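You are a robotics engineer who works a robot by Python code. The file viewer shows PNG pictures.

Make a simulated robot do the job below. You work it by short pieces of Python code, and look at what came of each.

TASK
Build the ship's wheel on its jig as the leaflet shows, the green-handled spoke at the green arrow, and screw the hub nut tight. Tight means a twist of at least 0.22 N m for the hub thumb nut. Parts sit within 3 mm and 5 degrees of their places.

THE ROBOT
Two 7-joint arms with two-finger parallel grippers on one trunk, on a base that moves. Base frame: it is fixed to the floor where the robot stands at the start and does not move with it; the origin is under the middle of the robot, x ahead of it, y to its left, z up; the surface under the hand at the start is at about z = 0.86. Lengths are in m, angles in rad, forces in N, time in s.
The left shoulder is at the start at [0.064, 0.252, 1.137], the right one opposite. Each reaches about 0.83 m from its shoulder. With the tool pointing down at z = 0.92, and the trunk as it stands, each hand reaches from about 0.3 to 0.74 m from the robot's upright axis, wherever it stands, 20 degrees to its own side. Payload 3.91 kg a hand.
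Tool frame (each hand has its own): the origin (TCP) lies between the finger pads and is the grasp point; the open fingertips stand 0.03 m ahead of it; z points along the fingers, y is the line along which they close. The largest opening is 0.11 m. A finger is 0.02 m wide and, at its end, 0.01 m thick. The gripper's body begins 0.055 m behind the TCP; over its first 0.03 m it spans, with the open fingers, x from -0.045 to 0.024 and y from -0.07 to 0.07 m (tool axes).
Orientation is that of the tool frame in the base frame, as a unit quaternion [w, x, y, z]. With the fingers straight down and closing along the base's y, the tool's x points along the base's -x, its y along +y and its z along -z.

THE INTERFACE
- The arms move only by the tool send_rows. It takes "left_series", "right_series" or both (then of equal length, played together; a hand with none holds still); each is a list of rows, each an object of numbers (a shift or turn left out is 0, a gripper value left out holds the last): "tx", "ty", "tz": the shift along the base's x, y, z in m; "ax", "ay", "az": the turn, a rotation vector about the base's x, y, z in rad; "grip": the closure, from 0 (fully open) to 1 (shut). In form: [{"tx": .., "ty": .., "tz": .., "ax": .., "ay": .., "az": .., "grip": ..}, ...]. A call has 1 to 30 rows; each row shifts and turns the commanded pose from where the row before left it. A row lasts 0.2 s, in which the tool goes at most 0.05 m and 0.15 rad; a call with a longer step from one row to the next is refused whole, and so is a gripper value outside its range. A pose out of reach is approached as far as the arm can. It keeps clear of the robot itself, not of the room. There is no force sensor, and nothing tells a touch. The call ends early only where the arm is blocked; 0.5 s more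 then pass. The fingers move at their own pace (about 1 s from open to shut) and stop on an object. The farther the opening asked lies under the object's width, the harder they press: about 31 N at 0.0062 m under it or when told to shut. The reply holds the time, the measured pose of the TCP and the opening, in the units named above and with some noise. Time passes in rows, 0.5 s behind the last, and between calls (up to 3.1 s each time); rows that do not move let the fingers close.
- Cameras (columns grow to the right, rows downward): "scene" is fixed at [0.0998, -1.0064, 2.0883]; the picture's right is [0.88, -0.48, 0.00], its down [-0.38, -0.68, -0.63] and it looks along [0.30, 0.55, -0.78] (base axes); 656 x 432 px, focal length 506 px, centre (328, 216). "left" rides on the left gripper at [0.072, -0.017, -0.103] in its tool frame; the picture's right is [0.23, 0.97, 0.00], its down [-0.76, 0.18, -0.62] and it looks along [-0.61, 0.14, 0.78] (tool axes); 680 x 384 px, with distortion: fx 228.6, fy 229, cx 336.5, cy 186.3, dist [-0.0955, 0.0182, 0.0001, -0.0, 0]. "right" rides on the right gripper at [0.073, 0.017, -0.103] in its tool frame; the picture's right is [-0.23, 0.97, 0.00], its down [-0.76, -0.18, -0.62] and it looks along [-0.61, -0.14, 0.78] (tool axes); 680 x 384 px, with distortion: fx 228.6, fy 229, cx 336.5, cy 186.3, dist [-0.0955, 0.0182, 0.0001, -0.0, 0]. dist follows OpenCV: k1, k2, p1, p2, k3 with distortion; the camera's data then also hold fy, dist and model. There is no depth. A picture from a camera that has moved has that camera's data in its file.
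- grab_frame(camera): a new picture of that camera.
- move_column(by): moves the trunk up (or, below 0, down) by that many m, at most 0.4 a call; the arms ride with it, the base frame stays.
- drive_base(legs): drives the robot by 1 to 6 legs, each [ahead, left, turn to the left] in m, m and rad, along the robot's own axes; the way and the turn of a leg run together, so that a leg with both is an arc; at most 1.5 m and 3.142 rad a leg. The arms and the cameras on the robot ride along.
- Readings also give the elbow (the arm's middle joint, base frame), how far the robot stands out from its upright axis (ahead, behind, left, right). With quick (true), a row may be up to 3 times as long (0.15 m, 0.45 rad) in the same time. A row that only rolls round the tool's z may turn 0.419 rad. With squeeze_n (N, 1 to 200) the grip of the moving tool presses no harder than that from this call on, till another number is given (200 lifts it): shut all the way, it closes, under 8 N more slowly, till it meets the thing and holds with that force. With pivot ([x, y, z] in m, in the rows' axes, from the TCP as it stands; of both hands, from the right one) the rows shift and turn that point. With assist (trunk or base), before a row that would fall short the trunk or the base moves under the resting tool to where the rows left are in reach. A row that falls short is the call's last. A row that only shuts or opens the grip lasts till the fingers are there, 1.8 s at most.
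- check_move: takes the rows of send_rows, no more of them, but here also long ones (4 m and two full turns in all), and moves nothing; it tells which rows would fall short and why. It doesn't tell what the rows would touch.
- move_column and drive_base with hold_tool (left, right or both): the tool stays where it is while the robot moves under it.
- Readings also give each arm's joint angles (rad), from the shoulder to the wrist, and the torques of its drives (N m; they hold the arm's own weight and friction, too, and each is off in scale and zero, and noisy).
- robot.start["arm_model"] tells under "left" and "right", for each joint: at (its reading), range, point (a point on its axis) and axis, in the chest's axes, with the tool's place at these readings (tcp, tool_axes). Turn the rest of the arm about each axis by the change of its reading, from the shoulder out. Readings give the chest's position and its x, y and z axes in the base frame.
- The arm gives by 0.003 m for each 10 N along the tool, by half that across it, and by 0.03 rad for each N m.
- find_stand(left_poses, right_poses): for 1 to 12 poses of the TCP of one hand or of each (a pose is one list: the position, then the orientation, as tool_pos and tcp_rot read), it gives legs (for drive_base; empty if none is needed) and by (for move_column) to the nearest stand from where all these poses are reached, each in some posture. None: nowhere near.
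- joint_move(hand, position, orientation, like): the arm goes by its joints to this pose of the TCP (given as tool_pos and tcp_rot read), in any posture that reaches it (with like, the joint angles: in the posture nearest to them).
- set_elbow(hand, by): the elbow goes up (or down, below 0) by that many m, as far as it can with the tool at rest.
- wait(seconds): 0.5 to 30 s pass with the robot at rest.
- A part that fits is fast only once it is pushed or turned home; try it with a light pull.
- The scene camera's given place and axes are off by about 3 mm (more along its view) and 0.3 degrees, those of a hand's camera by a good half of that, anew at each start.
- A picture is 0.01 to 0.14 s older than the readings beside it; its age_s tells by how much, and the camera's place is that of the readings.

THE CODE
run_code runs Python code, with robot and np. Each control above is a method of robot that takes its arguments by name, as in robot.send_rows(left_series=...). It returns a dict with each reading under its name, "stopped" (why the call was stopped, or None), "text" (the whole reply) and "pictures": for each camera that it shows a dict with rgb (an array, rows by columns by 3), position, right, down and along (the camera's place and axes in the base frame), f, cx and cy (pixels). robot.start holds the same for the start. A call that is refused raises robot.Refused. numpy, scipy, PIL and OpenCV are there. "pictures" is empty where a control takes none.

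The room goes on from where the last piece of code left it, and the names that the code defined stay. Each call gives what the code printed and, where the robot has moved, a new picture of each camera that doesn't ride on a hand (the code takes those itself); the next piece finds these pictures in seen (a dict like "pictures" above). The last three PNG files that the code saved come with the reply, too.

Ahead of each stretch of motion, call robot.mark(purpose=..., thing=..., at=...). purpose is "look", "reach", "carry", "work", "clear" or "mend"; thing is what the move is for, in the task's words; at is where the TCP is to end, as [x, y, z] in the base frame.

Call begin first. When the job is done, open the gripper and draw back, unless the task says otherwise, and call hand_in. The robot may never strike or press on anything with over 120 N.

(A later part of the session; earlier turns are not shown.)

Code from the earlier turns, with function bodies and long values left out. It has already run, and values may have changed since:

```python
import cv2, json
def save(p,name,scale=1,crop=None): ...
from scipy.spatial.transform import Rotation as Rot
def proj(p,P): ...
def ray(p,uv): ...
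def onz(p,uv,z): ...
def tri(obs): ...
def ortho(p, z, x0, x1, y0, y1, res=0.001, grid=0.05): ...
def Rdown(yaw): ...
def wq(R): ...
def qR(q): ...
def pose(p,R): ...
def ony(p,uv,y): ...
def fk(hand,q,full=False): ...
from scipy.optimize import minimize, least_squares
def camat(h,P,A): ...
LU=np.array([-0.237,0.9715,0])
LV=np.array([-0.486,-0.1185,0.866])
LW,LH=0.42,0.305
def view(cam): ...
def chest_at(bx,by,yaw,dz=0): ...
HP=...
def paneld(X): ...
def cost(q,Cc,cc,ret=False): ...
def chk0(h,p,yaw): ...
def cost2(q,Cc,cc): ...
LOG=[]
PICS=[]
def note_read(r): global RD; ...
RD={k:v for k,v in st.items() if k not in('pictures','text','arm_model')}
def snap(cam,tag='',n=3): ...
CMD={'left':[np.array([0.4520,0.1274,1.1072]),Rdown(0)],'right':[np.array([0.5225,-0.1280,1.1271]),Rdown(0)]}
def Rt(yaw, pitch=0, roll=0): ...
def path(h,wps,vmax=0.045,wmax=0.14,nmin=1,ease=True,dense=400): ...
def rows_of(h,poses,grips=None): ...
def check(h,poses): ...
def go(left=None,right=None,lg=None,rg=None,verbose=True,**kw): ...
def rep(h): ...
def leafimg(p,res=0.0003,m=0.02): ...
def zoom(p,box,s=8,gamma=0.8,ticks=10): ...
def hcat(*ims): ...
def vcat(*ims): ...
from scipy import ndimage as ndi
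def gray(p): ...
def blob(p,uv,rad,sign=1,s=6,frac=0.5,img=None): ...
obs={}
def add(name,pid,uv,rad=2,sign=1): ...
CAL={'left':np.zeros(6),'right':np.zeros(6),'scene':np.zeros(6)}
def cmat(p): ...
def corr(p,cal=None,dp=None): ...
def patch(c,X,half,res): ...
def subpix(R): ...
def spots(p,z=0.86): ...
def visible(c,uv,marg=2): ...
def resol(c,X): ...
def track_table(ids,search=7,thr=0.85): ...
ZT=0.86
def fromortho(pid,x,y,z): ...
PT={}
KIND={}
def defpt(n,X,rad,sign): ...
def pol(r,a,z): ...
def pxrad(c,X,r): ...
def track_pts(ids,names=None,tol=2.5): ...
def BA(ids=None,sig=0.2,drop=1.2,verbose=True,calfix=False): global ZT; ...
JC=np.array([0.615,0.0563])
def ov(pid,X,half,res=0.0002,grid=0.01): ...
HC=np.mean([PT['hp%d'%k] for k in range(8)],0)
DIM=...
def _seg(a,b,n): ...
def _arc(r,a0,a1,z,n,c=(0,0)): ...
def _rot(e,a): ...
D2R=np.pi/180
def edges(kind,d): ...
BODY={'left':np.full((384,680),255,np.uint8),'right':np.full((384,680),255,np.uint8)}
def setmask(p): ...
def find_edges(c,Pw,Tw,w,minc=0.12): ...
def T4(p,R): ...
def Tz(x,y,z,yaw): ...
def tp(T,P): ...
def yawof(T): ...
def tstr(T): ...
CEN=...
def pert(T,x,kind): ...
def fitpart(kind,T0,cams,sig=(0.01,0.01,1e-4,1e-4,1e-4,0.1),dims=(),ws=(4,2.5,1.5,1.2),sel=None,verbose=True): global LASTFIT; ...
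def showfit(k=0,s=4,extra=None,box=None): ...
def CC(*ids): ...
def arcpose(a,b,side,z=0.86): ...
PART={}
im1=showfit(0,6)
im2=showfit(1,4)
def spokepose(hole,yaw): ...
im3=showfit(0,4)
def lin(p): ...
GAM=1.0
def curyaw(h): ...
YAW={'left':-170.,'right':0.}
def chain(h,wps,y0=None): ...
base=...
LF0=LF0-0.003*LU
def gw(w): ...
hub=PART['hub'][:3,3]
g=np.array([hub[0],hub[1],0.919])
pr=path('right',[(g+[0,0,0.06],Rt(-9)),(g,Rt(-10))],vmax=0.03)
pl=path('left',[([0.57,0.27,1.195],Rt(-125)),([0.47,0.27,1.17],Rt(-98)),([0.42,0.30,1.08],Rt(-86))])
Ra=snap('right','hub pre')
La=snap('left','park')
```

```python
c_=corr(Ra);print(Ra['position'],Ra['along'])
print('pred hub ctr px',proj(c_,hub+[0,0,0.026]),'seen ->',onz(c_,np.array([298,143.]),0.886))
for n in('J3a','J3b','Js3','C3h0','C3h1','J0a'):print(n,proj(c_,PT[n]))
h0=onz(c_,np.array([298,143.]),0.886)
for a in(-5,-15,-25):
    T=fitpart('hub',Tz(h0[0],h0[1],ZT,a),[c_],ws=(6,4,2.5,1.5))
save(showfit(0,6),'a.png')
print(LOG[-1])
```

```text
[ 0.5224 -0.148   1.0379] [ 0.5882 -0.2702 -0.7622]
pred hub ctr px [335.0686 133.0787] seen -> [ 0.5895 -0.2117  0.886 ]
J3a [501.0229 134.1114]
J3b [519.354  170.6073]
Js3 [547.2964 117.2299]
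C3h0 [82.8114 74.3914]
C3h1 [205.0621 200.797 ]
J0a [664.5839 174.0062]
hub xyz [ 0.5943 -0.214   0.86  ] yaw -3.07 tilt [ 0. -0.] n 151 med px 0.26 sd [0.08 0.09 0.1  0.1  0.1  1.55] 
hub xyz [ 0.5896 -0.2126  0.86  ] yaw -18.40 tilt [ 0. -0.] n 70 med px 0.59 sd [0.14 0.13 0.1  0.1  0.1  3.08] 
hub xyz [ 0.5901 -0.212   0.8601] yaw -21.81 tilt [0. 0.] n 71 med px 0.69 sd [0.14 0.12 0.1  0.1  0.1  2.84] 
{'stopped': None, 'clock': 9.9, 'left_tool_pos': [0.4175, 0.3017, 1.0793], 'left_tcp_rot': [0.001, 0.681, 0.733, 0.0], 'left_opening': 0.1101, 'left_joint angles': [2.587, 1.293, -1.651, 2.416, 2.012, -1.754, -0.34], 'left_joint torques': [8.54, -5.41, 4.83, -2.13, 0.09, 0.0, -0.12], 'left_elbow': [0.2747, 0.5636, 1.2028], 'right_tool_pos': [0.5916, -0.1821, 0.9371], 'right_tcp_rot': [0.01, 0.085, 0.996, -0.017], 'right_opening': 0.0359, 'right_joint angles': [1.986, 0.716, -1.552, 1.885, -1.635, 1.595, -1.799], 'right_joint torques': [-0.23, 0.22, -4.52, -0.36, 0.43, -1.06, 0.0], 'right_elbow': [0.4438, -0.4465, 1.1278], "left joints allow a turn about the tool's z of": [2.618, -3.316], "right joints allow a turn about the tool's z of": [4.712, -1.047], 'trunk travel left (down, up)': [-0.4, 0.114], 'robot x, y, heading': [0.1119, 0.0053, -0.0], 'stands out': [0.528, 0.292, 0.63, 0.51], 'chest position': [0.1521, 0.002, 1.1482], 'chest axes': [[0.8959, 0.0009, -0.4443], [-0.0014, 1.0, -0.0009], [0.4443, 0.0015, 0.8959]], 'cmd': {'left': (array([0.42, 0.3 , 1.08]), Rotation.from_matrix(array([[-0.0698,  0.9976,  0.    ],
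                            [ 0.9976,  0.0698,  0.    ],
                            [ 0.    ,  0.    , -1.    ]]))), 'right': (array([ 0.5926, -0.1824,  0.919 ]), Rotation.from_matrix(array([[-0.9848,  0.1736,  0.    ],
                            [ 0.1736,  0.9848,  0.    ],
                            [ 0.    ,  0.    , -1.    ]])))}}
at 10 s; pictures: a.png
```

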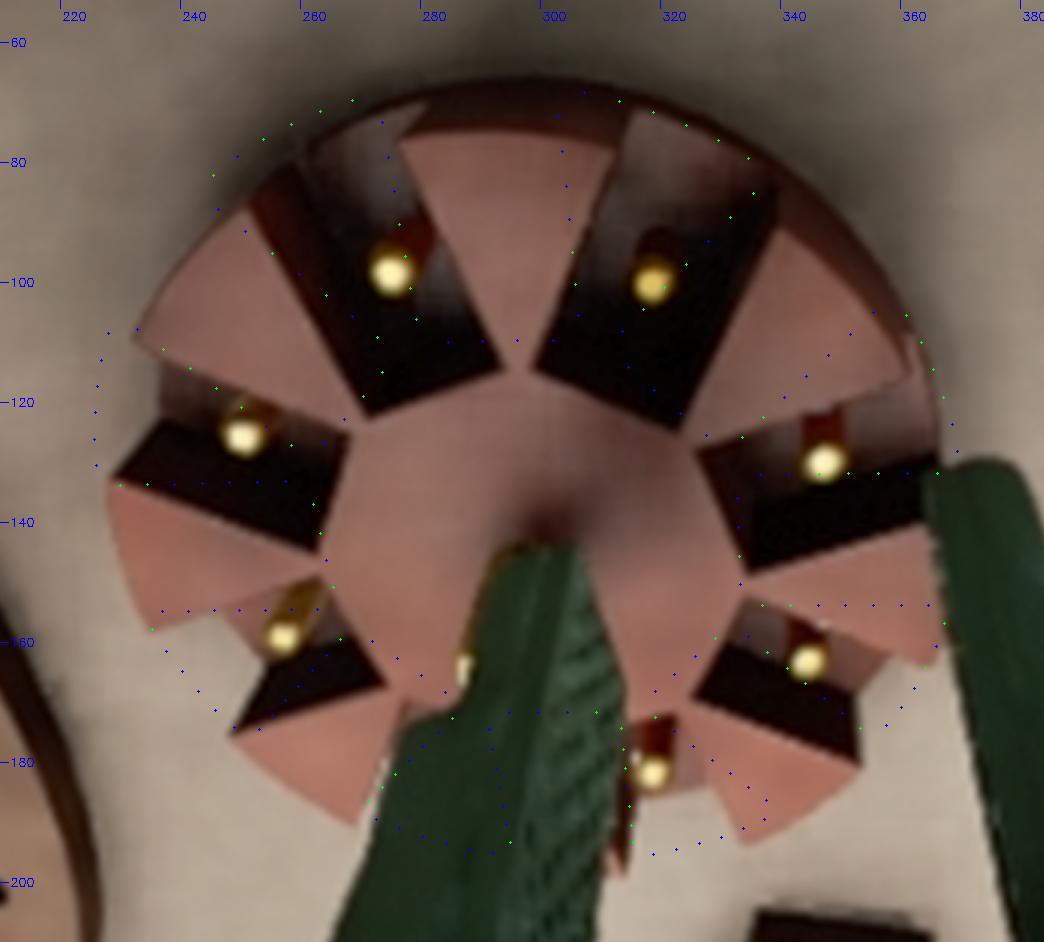

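```python
for p,r_ in pr: print(p)
PART['hub']=fitpart('hub',Tz(0.5943,-0.214,ZT,-3.07),[c_]);hub=PART['hub'][:3,3]
robot.mark(purpose='mend',thing='hub',at=[hub[0],hub[1],0.956])
r=go(right=path('right',[([0.5926,-0.1824,0.952],Rt(-10)),([hub[0],hub[1],0.956],Rt(-10))],vmax=0.02))
Rb=snap('right','hub hover');setmask(Rb)
T=fitpart('hub',PART['hub'],[corr(Rb)],ws=(6,4,2.5,1.5))
save(Rb,'r.png',2);save(showfit(0,6),'a.png')
```

```text
[ 0.5316 -0.1351  1.117 ]
[ 0.5474 -0.1473  1.0976]
[ 0.5618 -0.1585  1.0766]
[ 0.5744 -0.1683  1.0538]
[ 0.5844 -0.176   1.029 ]
[ 0.5908 -0.181   1.0024]
[ 0.5926 -0.1824  0.9747]
[ 0.5926 -0.1824  0.9469]
[ 0.5926 -0.1824  0.9274]
[ 0.5926 -0.1824  0.919 ]
hub xyz [ 0.5942 -0.214   0.86  ] yaw -3.11 tilt [ 0. -0.] n 147 med px 0.26 sd [0.08 0.09 0.1  0.1  0.1  1.51] 
{"right joints allow a turn about the tool's z of": [4.887, -1.047]}
t=11.3 right pos [ 0.5945 -0.215   0.9567] err mm [ 0.3 -1.   0.7] rot mrad [-0. -2.  0.] open 0.0358 q [2.0, 0.812, -1.511, 1.897, -1.583, 1.611, -1.883] tau [13.92, -0.06, 9.18, 0.9, 0.04, 0.02, 0.01] elb [0.4247, -0.4736, 1.1315] chest [0.1545, -0.0007, 1.149]
hub xyz [ 0.5942 -0.2158  0.8599] yaw -3.09 tilt [ 0. -0.] n 147 med px 0.30 sd [0.07 0.07 0.1  0.1  0.1  1.4 ]
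at 11 s; pictures: scene, r.png, a.png
```

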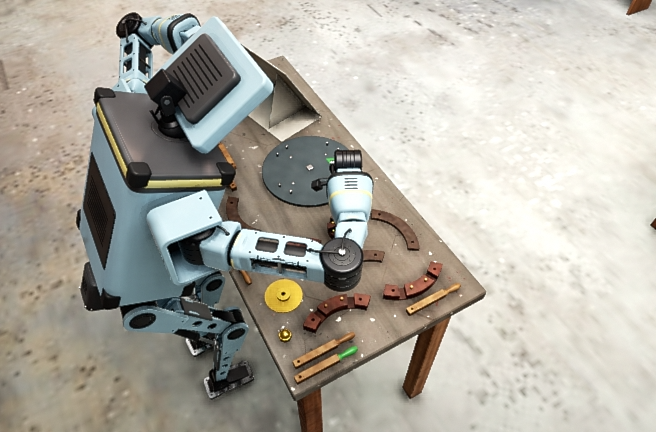

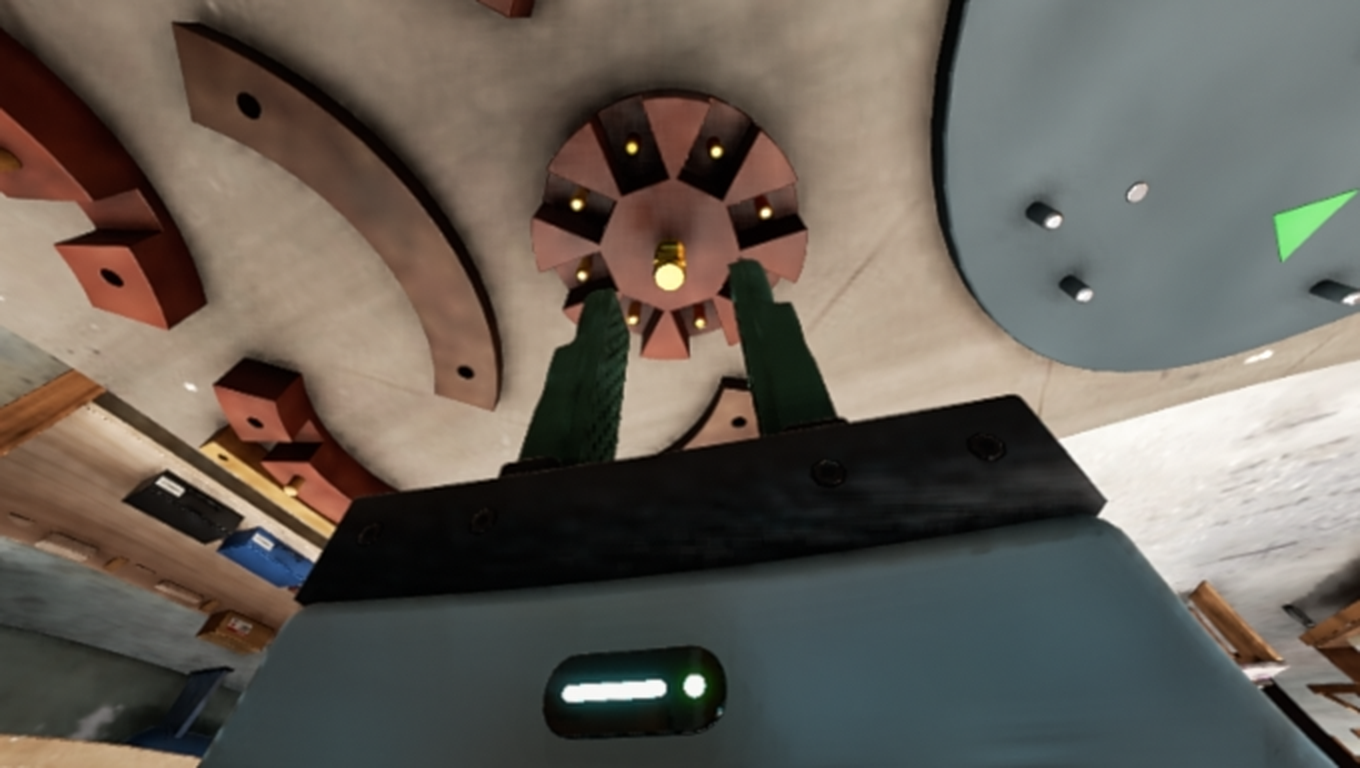

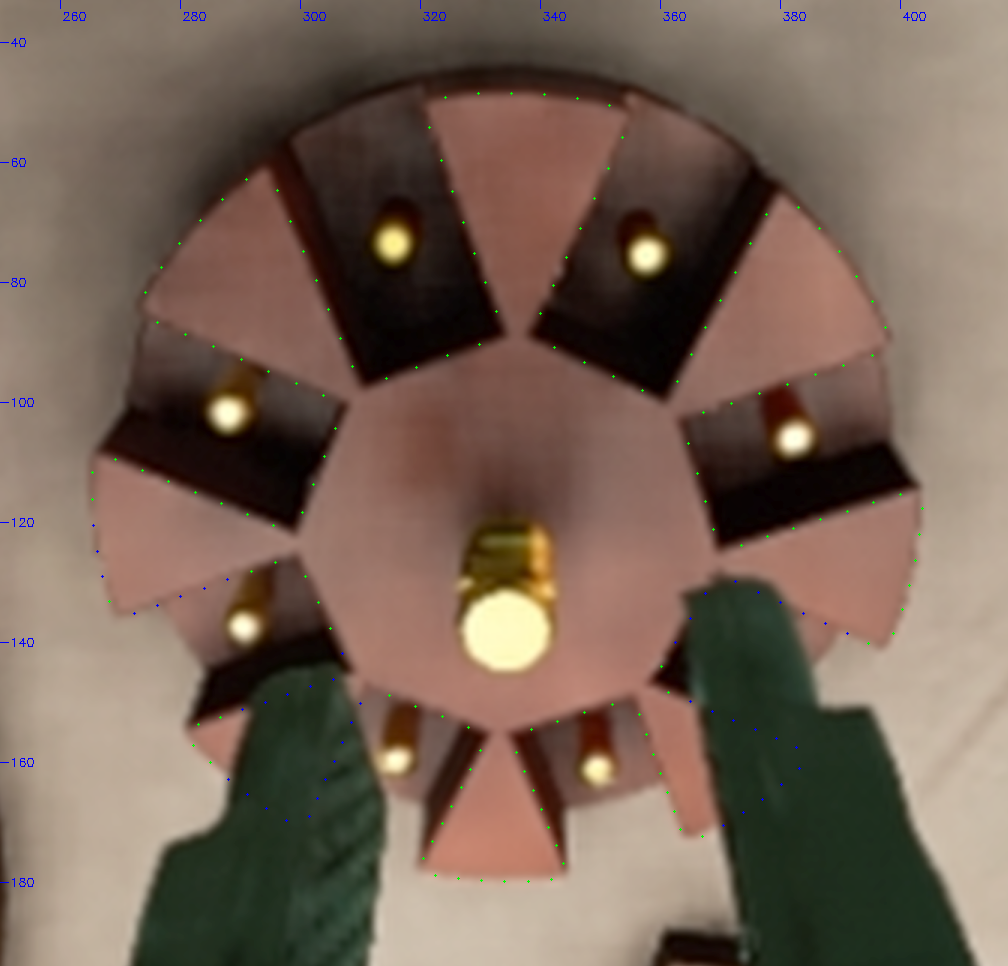

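```python
GONE={'hp'}
def static(): return [n for n in KIND if not any(n.startswith(g) for g in GONE)]
_snap=snap
def snap(cam,tag='',n=3):
    p=_snap(cam,tag,n);gray(p);setmask(p);return p
for p in PICS: gray(p);setmask(p)
def addBA(ps,verbose=False,tol=4):
    ids=[p['id'] for p in ps];track_pts(ids,static(),tol=tol);track_table(ids);BA(verbose=False);track_pts(ids,static(),tol=1.2);BA(verbose=verbose)
    for p in ps: print(p['id'],p['cam'],'n',[n for n in obs if p['id'] in obs[n] and len(obs[n])>1],'dp',np.round(p.get('dp',np.zeros(6))*1000,1))
print([(p['id'],p['tag']) for p in PICS])
addBA([Ra,La,Rb],True)
for p in(Ra,Rb): T=fitpart('hub',PART['hub'],[corr(p)],ws=(4,2.5,1.5),sig=(0.01,0.01,2e-3,1e-4,1e-4,0.1))
PART['hub']=fitpart('hub',PART['hub'],[corr(Ra),corr(Rb)],dims=('R','r0','w','h'))
```

```text
[(0, 'start'), (1, 'start'), (2, 'start'), (3, 'fwd'), (4, 'fwd'), (5, 'fwd'), (6, 'leaf'), (7, 'leaf'), (8, 'hub pre'), (9, 'park'), (10, 'hub pre'), (11, 'hub hover')]
0 left start 46 med 0.07 dp [-0.4 -0.1  0.6 -1.2  0.1  0.4]
1 right start 47 med 0.08 dp [ 0.4  0.8 -0.2  1.2  0.2  0.6]
2 scene start 41 med 0.06 dp [-0. -0. -0. -0.  0.  0.]
3 left fwd 38 med 0.07 dp [ 0.2  0.1 -0.7  0.6  0.2 -0. ]
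5 scene fwd 33 med 0.07 dp [ 0.  0.  0.  0. -0. -0.]
6 left leaf 25 med 0.10 dp [ 0.   0.2  0.1 -0.1  0.2  0.6]
7 right leaf 42 med 0.08 dp [ 0.1 -0.2  0.2 -0.3 -1.3 -0.3]
8 right hub pre 12 med 0.09 dp [-0.5 -0.7  0.2 -0.1  0.5 -0.1]
9 left park 15 med 0.13 dp [ 0.4 -0.2  0.  -0.3 -0.4 -0.6]
11 right hub hover 12 med 0.05 dp [-0.2  0.3 -0.2 -0.7  0.3  0.1]
left [ 0.71 -0.06 -0.9  -1.2   1.2  -3.49] +- [0.45 0.81 0.87 0.96 0.99 1.11]
right [-0.56 -0.82 -0.42 -4.32  2.02 -1.52] +- [0.66 0.84 0.87 0.99 1.03 1.1 ]
scene [ 2.25  2.43  1.99  0.72 -3.13  4.7 ] +- [1.92 2.   2.35 1.25 1.11 1.3 ]
ZT 0.8598158051730039 0.001139328898627768 dropped []
8 right n ['t33', 'C3h0', 'C3h1', 'R3h0', 'S8h', 'R4h0', 'R4p0', 'R4p1', 'J3a', 'J3b', 'Js3', 'J0a'] dp [-0.5 -0.7  0.2 -0.1  0.5 -0.1]
9 left n ['t3', 't7', 't8', 't18', 't20', 't23', 't27', 't31', 'R1h0', 'R1p0', 'C2h0', 'S3h', 'S4h', 'J1b', 'Js1'] dp [ 0.4 -0.2  0.  -0.3 -0.4 -0.6]
11 right n ['t22', 't33', 'C3h0', 'C3h1', 'R3h0', 'S8h', 'R4h0', 'R4p0', 'C4h0', 'J3a', 'J3b', 'Js3'] dp [-0.2  0.3 -0.2 -0.7  0.3  0.1]
hub xyz [ 0.5937 -0.2159  0.859 ] yaw -2.95 tilt [0. 0.] n 144 med px 0.19 sd [0.11 0.11 0.23 0.1  0.1  1.49] 
hub xyz [ 0.5936 -0.2164  0.859 ] yaw -2.96 tilt [0. 0.] n 144 med px 0.24 sd [0.1  0.08 0.27 0.1  0.1  1.47] 
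hub xyz [ 0.5942 -0.2165  0.86  ] yaw -3.02 tilt [0. 0.] n 289 med px 0.17 sd [0.13 0.1  0.1  0.1  0.1  1.01] {'R': np.float64(0.05523), 'r0': np.float64(0.02663), 'w': np.float64(0.00964), 'h': np.float64(0.02345)}
at 11 s; pictures: none, as the robot has not moved
```

```python
DIM['hub'].update(R=0.055,r0=0.0267,w=0.0096,h=0.0258)
def toolT(p):
    """tool pose belonging to picture p (from corrected camera and hand-eye)"""
    c=corr(p);return T4(c['position'],cmat(c))@np.linalg.inv(handeye(p['cam']))
def he_nominal(h):
    ts=[];Rs=[]
    for p in PICS:
        if p['cam']==h:
            R=qR(p['rd'][h+'_tcp_rot']).as_matrix();ts.append(R.T@(p['position']-np.array(p['rd'][h+'_tool_pos'])));Rs.append(R.T@cmat(p))
    return T4(np.mean(ts,0),Rot.from_matrix(np.array(Rs)).mean()),np.std(ts,0)
HEN={}
def handeye(h):
    if h not in HEN: HEN[h]=he_nominal(h)[0]
    return HEN[h]@T4(CAL[h][:3],Rot.from_rotvec(CAL[h][3:]))
for h in('left','right'): print(he_nominal(h))
def grasp(h,g,R,grip=1.0,vmax=0.022,**kw):
    ps=path(h,[(g,R)],vmax=vmax,nmin=3);ps.append(ps[-1])
    return go(**{h:ps,h[0]+'g':[None]*(len(ps)-1)+[grip]},**kw)
g=[0.594,-0.2164,0.9185]
robot.mark(purpose='reach',thing='hub',at=g)
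r=grasp('right',g,Rt(-10))
Rc=snap('right','hub held');addBA([Rc])
T=fitpart('hub',PART['hub'],[corr(Rc)],sig=(0.01,0.01,2e-3,0.02,0.02,0.1))
print('in tool',tstr(np.linalg.inv(toolT(Rc))@T));print('tool',tstr(toolT(Rc)))
save(Rc,'r.png',2);save(showfit(0,5),'a.png')
```

```text
(array([[ 0.2259, -0.7617, -0.6073,  0.0728],
       [ 0.9742,  0.1764,  0.1411, -0.0169],
       [-0.0003, -0.6235,  0.7818, -0.1037],
       [ 0.    ,  0.    ,  0.    ,  1.    ]]), array([0.0005, 0.0001, 0.0008]))
(array([[-0.2276, -0.7618, -0.6065,  0.0722],
       [ 0.9738, -0.178 , -0.1419,  0.0171],
       [ 0.0001, -0.6229,  0.7823, -0.1024],
       [ 0.    ,  0.    ,  0.    ,  1.    ]]), array([0.0005, 0.001 , 0.0008]))
{"right joints allow a turn about the tool's z of": [4.887, -1.047]}
t=13.0 right pos [ 0.5933 -0.2179  0.9162] err mm [-0.7 -1.5 -2.3] rot mrad [-2.  0.  2.] open 0.0106 q [1.932, 0.815, -1.541, 1.894, -1.653, 1.552, -1.888] tau [14.03, 0.83, 9.17, 1.01, -0.03, -0.14, 0.0] elb [0.4196, -0.4717, 1.1137] chest [0.1546, -0.0007, 1.149]
12 right n ['C3h0', 'C3h1', 'R3h0', 'S8h', 'R4h0', 'R4p0', 'J3a', 'J3b', 'Js3'] dp [-0.3  0.1 -0.1  0.6  0.   0.4]
hub xyz [ 0.594  -0.2166  0.8583] yaw -3.08 tilt [0.15 0.25] n 140 med px 0.15 sd [0.09 0.06 0.18 3.41 3.58 1.62] 
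in tool xyz [-0.0005  0.0005  0.0581] yaw 173.22 tilt [-0.11  0.12]
tool xyz [ 0.5934 -0.2169  0.9164] yaw 170.14 tilt [-0.02 -0.15]
at 13 s; pictures: scene, r.png, a.png
```

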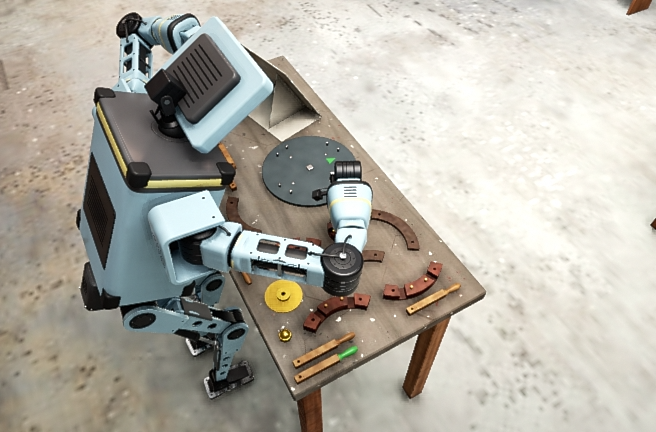

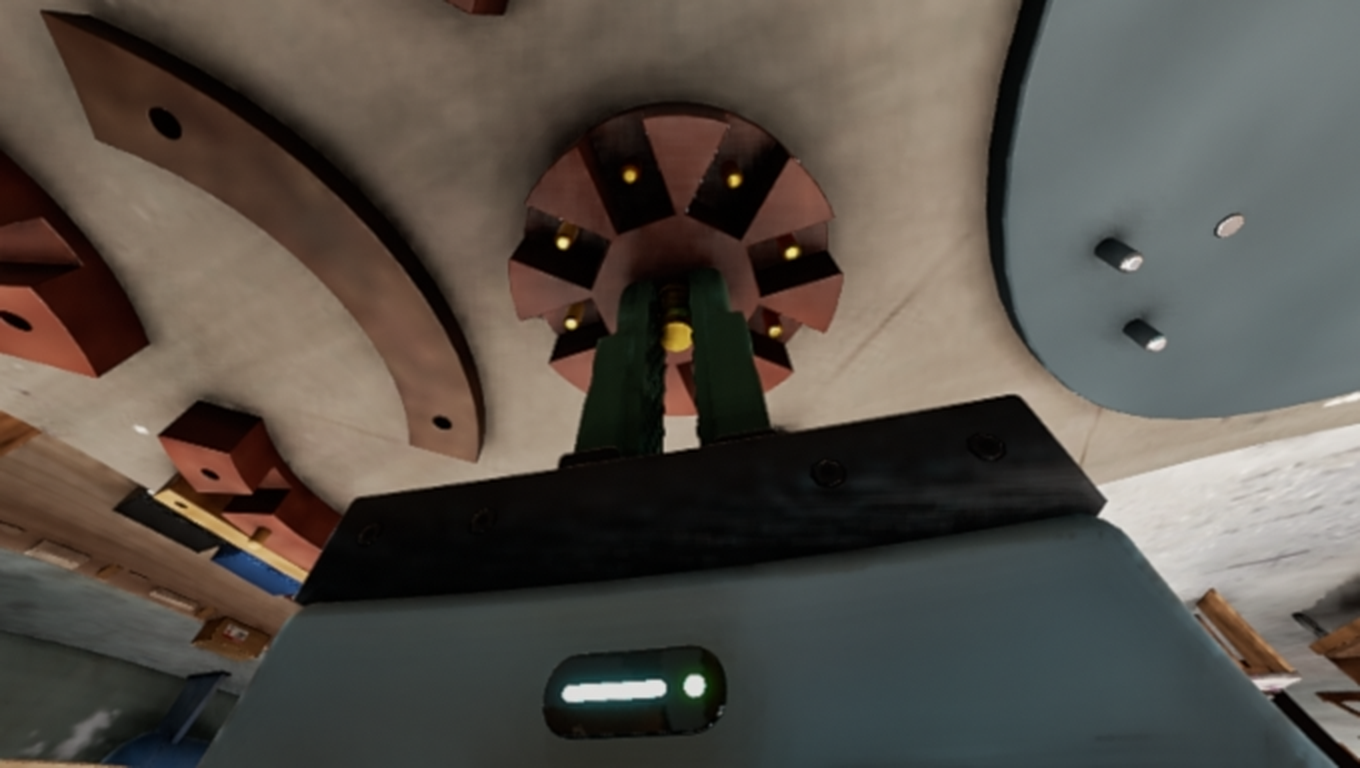

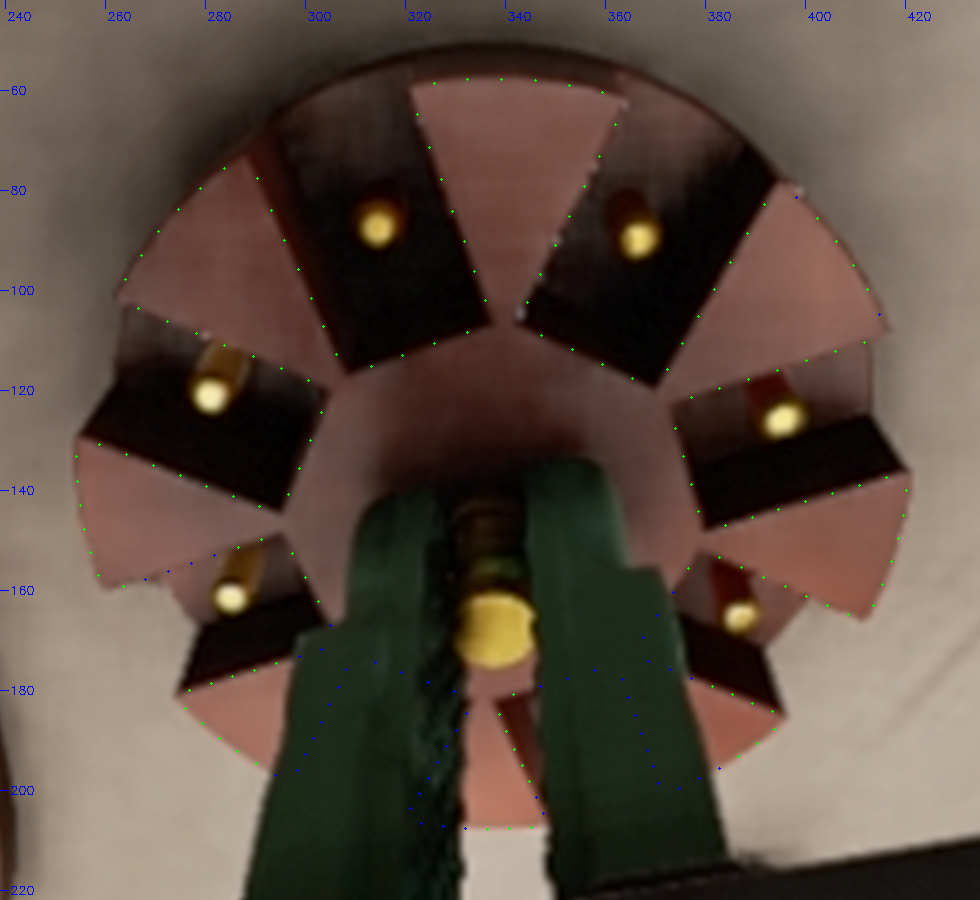

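```python
def fitjig():
    N=['J%d%s'%(k,s) for k in range(4) for s in 'ab'];A=np.radians([22.5+90*k+s for k in range(4) for s in(-11,11)])
    w=np.array([len(obs.get(n,{}))>1 for n in N])
    f=lambda x:((np.array([PT[n][:2] for n in N])-x[:2]-x[3]*np.stack([np.cos(A+x[2]),np.sin(A+x[2])],1))*w[:,None]).ravel()
    o=least_squares(f,[0.615,0.056,0,0.125]);print('jig',o.x[:2],np.degrees(o.x[2]),o.x[3],np.round(o.fun*1000,1));return o.x
jx=fitjig();JC=jx[:2];JA=jx[2];ZJ=0.870
def goal(a,z): return Tz(JC[0],JC[1],z,np.degrees(JA)+a)
def split(T): return T[:3,3].copy(),Rot.from_matrix(T[:3,:3])
def up(T,dz): T=T.copy();T[2,3]+=dz;return T
INH={}
Th=Tz(0.5939,-0.2165,0.8587,-3.05)
INH['right']=np.linalg.inv(toolT(Rc))@Th
def toolfor(h,Tpart): return Tpart@np.linalg.inv(INH[h])
pH,RH=split(toolfor('right',up(goal(0,ZJ),0.012)));print(pH,tstr(toolfor('right',goal(0,ZJ))))
p0,R0_=CMD['right']
ps=path('right',[(p0+[0,0.004,0.035],R0_),((p0+pH)/2*[1,1,0]+[0,0,0.975],R0_),(pH+[0,-0.004,0.02],RH),(pH,RH)],vmax=0.035)
print(len(ps),check('right',ps))
robot.mark(purpose='carry',thing='hub',at=(pH-[0,0,0.012]).tolist())
r=go(right=ps)
Rd=snap('right','hub over');addBA([Rd])
T=fitpart('hub',toolT(Rd)@INH['right'],[corr(Rd)],sig=(0.003,0.003,3e-4,0.01,0.01,0.05))
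print('in tool',tstr(np.linalg.inv(toolT(Rd))@T),'was',tstr(INH['right']));print('tool',tstr(toolT(Rd)))
save(Rd,'r.png',2)
```

```text
jig [0.6149 0.056 ] -0.11496451838276277 0.12488753530823606 [-0.3 -0.4 -0.2 -0.1  0.   0.1 -0.1  0.1 -0.2  0.3 -0.1  0.1  0.5  0.1  0.3 -0.1]
[0.6144 0.0556 0.9397] xyz [0.6144 0.0556 0.9277] yaw 173.08 tilt [-0.01 -0.15]
11 every row is in reach
{"right joints allow a turn about the tool's z of": [4.712, -1.222]}
t=15.6 right pos [0.614  0.0555 0.9381] err mm [-0.4 -0.1 -1.6] rot mrad [ 3. -0. -3.] open 0.0106 q [2.009, 0.038, -1.55, 1.356, -1.607, 1.583, -1.698] tau [16.88, 0.34, 9.58, 0.83, 0.05, -0.07, 0.04] elb [0.506, -0.2354, 1.1251] chest [0.1554, 0.0004, 1.1434]
13 right n ['t21', 't27', 'C3h1', 'R4p1', 'R4h1', 'C4h1', 'J1a', 'Js1', 'Js2', 'J2b', 'J3a', 'J3b', 'Js3', 'Js0'] dp [-0.6  0.3 -0.4  0.2  0.2  1.1]
hub xyz [0.6134 0.0563 0.8804] yaw -0.28 tilt [0.03 0.15] n 134 med px 0.17 sd [0.09 0.07 0.16 4.09 3.82 2.  ] 
in tool xyz [0.0001 0.0006 0.058 ] yaw 173.21 tilt [-0.21  0.11] was xyz [-0.0004  0.0006  0.0577] yaw 173.19 tilt [-0.01 -0.15]
tool xyz [0.6132 0.0558 0.9384] yaw 172.93 tilt [ 0.2  -0.06]
at 16 s; pictures: scene, r.png
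```

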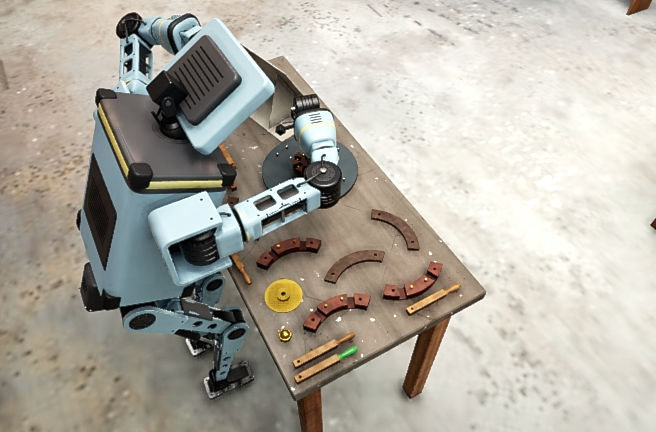

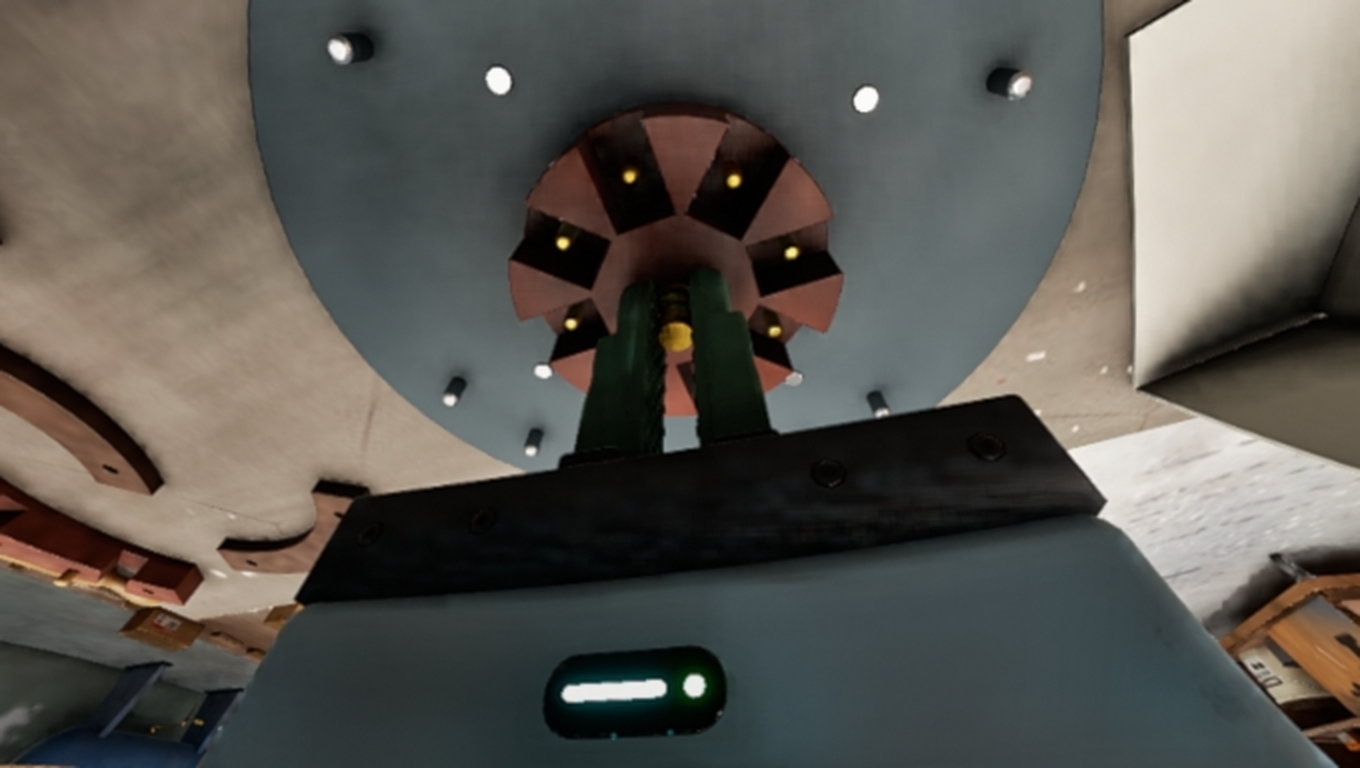

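```python
def rel(h,steps):
    """steps: (dx,dy,dz[,dyaw deg]) in mm, cumulative list -> poses"""
    p,R=CMD[h];out=[]
    for s in steps:
        p=p+np.array(s[:3])*1e-3
        if len(s)>3: R=Rot.from_euler('z',s[3],degrees=True)*R
        out.append((p,R))
    return out
def jac(h,rd=None):
    rd=rd or RD;Cc=np.array(rd['chest axes']).T;P,A,pts,axs=fk(h,rd[h+'_joint angles'],True)
    return np.concatenate([Cc@np.cross(axs,P-pts).T,Cc@axs.T],0)
def force(h,rd0,rd1=None):
    rd1=rd1 or RD;dt=np.array(rd1[h+'_joint torques'])-np.array(rd0[h+'_joint torques']);W=1/np.array([.5,.5,.4,.4,.08,.08,.05])
    return np.linalg.lstsq(jac(h,rd1).T*W[:,None],dt*W,rcond=None)[0]  # wrench that the tool exerts
rd0=RD
r=go(right=rel('right',[(1.3,-0.3,-2,0.15),(0,0,-4),(0,0,-4),(0,0,-3),(0,0,-2)]))
print('wrench',force('right',rd0).round(2))
Re=snap('right','hub down');addBA([Re]);print('tool',tstr(toolT(Re)))
T=fitpart('hub',toolT(Re)@INH['right'],[corr(Re)],sig=(0.003,0.003,3e-3,0.02,0.02,0.05));print('in tool',tstr(np.linalg.inv(toolT(Re))@T))
save(Re,'r.png',2)
```

```text
{"right joints allow a turn about the tool's z of": [4.712, -1.222]}
t=16.8 right pos [0.6145 0.0552 0.929 ] err mm [-1.2 -0.1  4.3] rot mrad [ 2. -2.  4.] open 0.0106 q [1.993, 0.037, -1.56, 1.346, -1.62, 1.569, -1.716] tau [12.63, -0.45, 6.12, 0.48, 0.04, -0.17, -0.1] elb [0.5083, -0.2363, 1.1181] chest [0.1543, 0.0006, 1.1454]
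wrench [  2.52   3.56 -10.38  -0.59   0.43   0.14]
14 right n ['t21', 'C3h1', 'R4p1', 'R4h1', 'C4h1', 'J1a', 'Js1', 'Js2', 'J2b', 'J3a', 'J3b', 'Js3', 'Js0'] dp [-1.1  0.4 -0.7 -1.   0.2 -0.9]
tool xyz [0.6153 0.0548 0.9284] yaw 173.41 tilt [0.2  0.01]
hub xyz [0.6152 0.0553 0.87  ] yaw 0.19 tilt [0.01 0.25] n 131 med px 0.14 sd [0.09 0.06 0.18 4.3  4.05 1.99] 
in tool xyz [0.0004 0.0004 0.0584] yaw 173.22 tilt [-0.18  0.28]
at 17 s; pictures: scene, r.png
```

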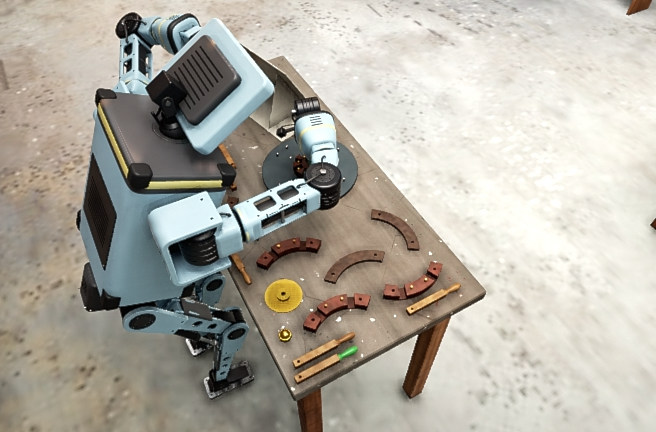

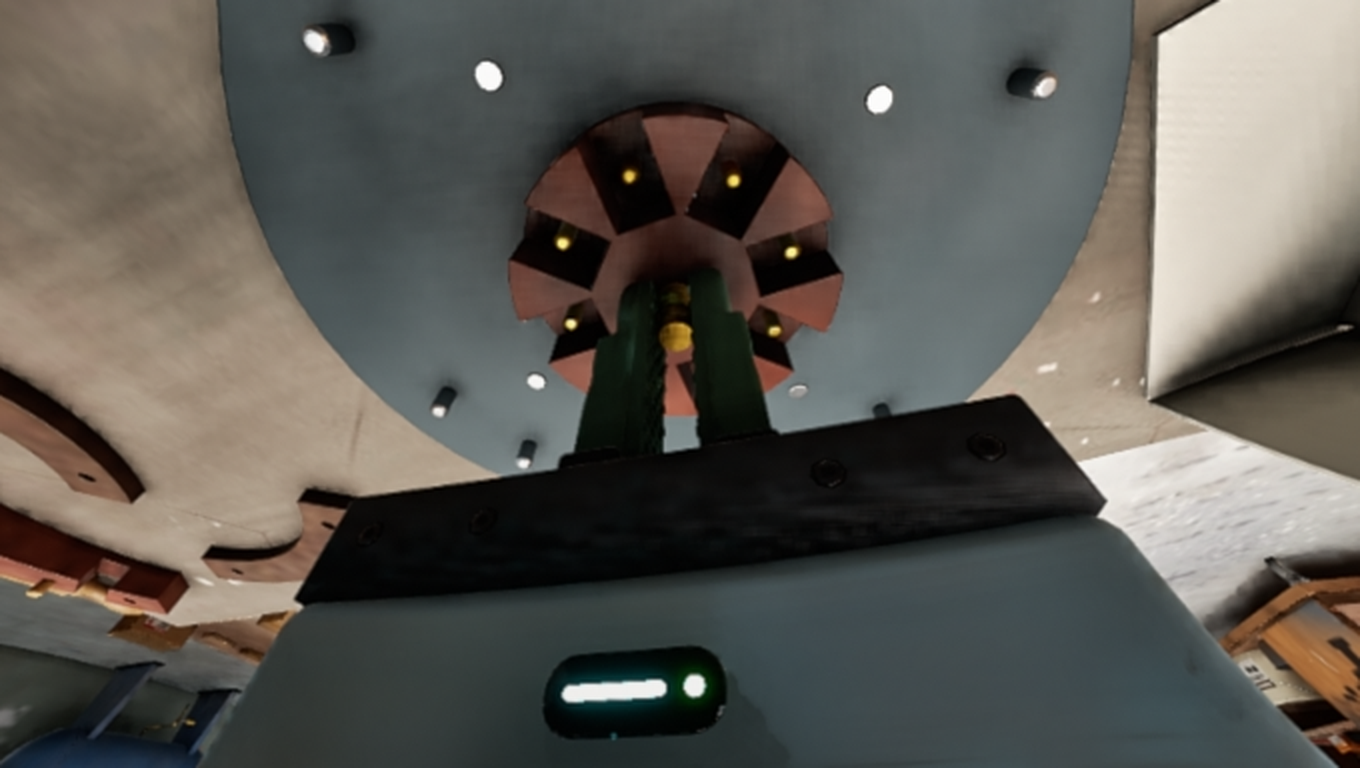

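```python
ZJ=0.872
robot.mark(purpose='work',thing='hub',at=[0.615,0.056,0.928])
r=go(right=rel('right',[(0,0,-2.5),(0,0,-2)]));print('wrench',force('right',rd0).round(2))
Rf=snap('right','hub press');addBA([Rf]);print('tool',tstr(toolT(Rf)))
r=go(right=rel('right',[(0,0,6),(0,0,5.5)]));print('wrench',force('right',rd0).round(2))
Rg=snap('right','hub pull');addBA([Rg]);print('tool',tstr(toolT(Rg)))
for p in(Rf,Rg):
    T=fitpart('hub',toolT(p)@INH['right'],[corr(p)],sig=(0.003,0.003,3e-3,0.02,0.02,0.05));print('in tool',tstr(np.linalg.inv(toolT(p))@T))
```

```text
{"right joints allow a turn about the tool's z of": [4.712, -1.222]}
t=17.4 right pos [0.6145 0.0552 0.929 ] err mm [-1.2 -0.1  8.8] rot mrad [ 4. -2.  4.] open 0.0106 q [1.993, 0.035, -1.56, 1.344, -1.621, 1.569, -1.717] tau [9.88, -0.77, 3.16, 0.41, -0.02, -0.34, -0.09] elb [0.5083, -0.2363, 1.1181] chest [0.1538, 0.0004, 1.1454]
wrench [  2.81   4.77 -18.28  -0.69   0.37   0.13]
15 right n ['t21', 'C3h1', 'R4p1', 'R4h1', 'C4h1', 'J1a', 'Js1', 'Js2', 'J2b', 'J3a', 'J3b', 'Js3', 'Js0'] dp [-0.8  0.2 -0.5 -0.8  0.2 -0.6]
tool xyz [0.6155 0.0548 0.9286] yaw 173.41 tilt [0.22 0.07]
{"right joints allow a turn about the tool's z of": [4.712, -1.222]}
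t=18.2 right pos [0.6148 0.0546 0.9306] err mm [-0.9 -0.7 -1.1] rot mrad [ 2. -2.  4.] open 0.0106 q [1.998, 0.037, -1.557, 1.349, -1.618, 1.573, -1.714] tau [17.01, -0.03, 9.55, 0.94, 0.17, 0.0, -0.03] elb [0.5049, -0.2345, 1.1213] chest [0.1554, -0.0003, 1.1439]
wrench [ 0.16  0.79  0.35 -0.19  0.16  0.07]
16 right n ['t21', 'C3h1', 'R4p1', 'R4h1', 'C4h1', 'J1a', 'Js1', 'Js2', 'J2b', 'J3a', 'J3b', 'Js3', 'Js0'] dp [ 0.6 -0.6  0.3 -0.1 -0.7  0.6]
tool xyz [0.6155 0.055  0.9302] yaw 173.43 tilt [ 0.12 -0.02]
hub xyz [0.6151 0.0554 0.8701] yaw 0.20 tilt [0.03 0.19] n 134 med px 0.17 sd [0.09 0.06 0.18 4.32 4.02 1.99] 
in tool xyz [0.0005 0.0003 0.0584] yaw 173.20 tilt [-0.2   0.28]
hub xyz [0.6151 0.0553 0.8718] yaw 0.26 tilt [0.08 0.29] n 133 med px 0.16 sd [0.09 0.06 0.18 4.21 4.18 1.93] 
in tool xyz [0.0005 0.0003 0.0584] yaw 173.18 tilt [-0.17  0.29]
at 18 s; pictures: scene
```

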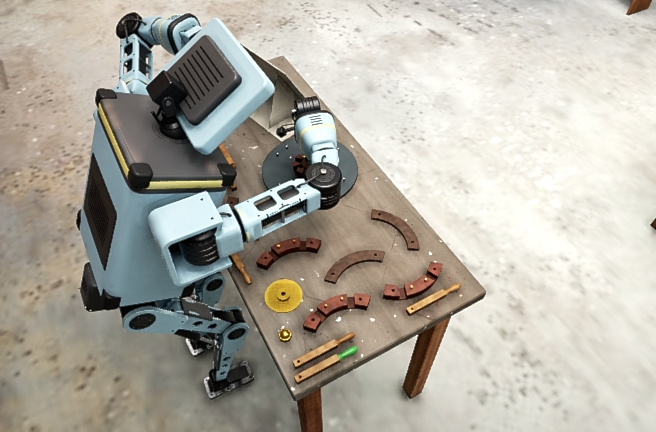

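```python
Sb=snap('scene','hub set');cs=corr(Sb)
Cc=np.array(RD['chest axes']).T;cc=np.array(RD['chest position'])
P,A,pts,axs=fk('right',RD['right_joint angles'],True);pts=pts@Cc.T+cc;axs=axs@Cc.T
box=(265,55,365,215);s=9;im=zoom(Sb,box,s)
def dot(im,X,box,s,col=(0,255,0),c=None):
    for p in np.atleast_2d(proj(c or cs,X)): cv2.circle(im,(int((p[0]-box[0])*s),int((p[1]-box[1])*s)),2,col,-1)
W=pts[5];a6=axs[5];a5=axs[4]*np.sign(axs[4]@(W-pts[3]));t=np.linspace(0,2*np.pi,40)
def ring(c0,a,r):
    u=np.cross(a,[0.1,0.2,1]);u/=np.linalg.norm(u);v=np.cross(a,u);return c0+r*(np.outer(np.cos(t),u)+np.outer(np.sin(t),v))
dot(im,ring(W+a6*0.033,a6,0.033),box,s);dot(im,ring(W-a6*0.033,a6,0.033),box,s)
for d in(0.08,0.18): dot(im,ring(W-a5*d,a5,0.05),box,s,(255,0,255))
dot(im,LF0+np.outer(np.linspace(0,LH,20),LV),box,s,(255,0,0));dot(im,ring(pts[3],axs[3],0.05),box,s,(255,255,0))
print(W,a6,a5,pts[3])
box2=(250,120,390,290);im2=zoom(PICS[10],box2,7)
save(hcat(im,im2),'a.png')
save(zoom(PICS[6],(500,260,680,384),6),'b.png')
```

```text
[0.6143 0.0552 1.1204] [-0.967   0.2548 -0.0026] [0.2547 0.967  0.0025] [ 0.507  -0.2342  1.1209]
at 18 s; pictures: a.png, b.png
```

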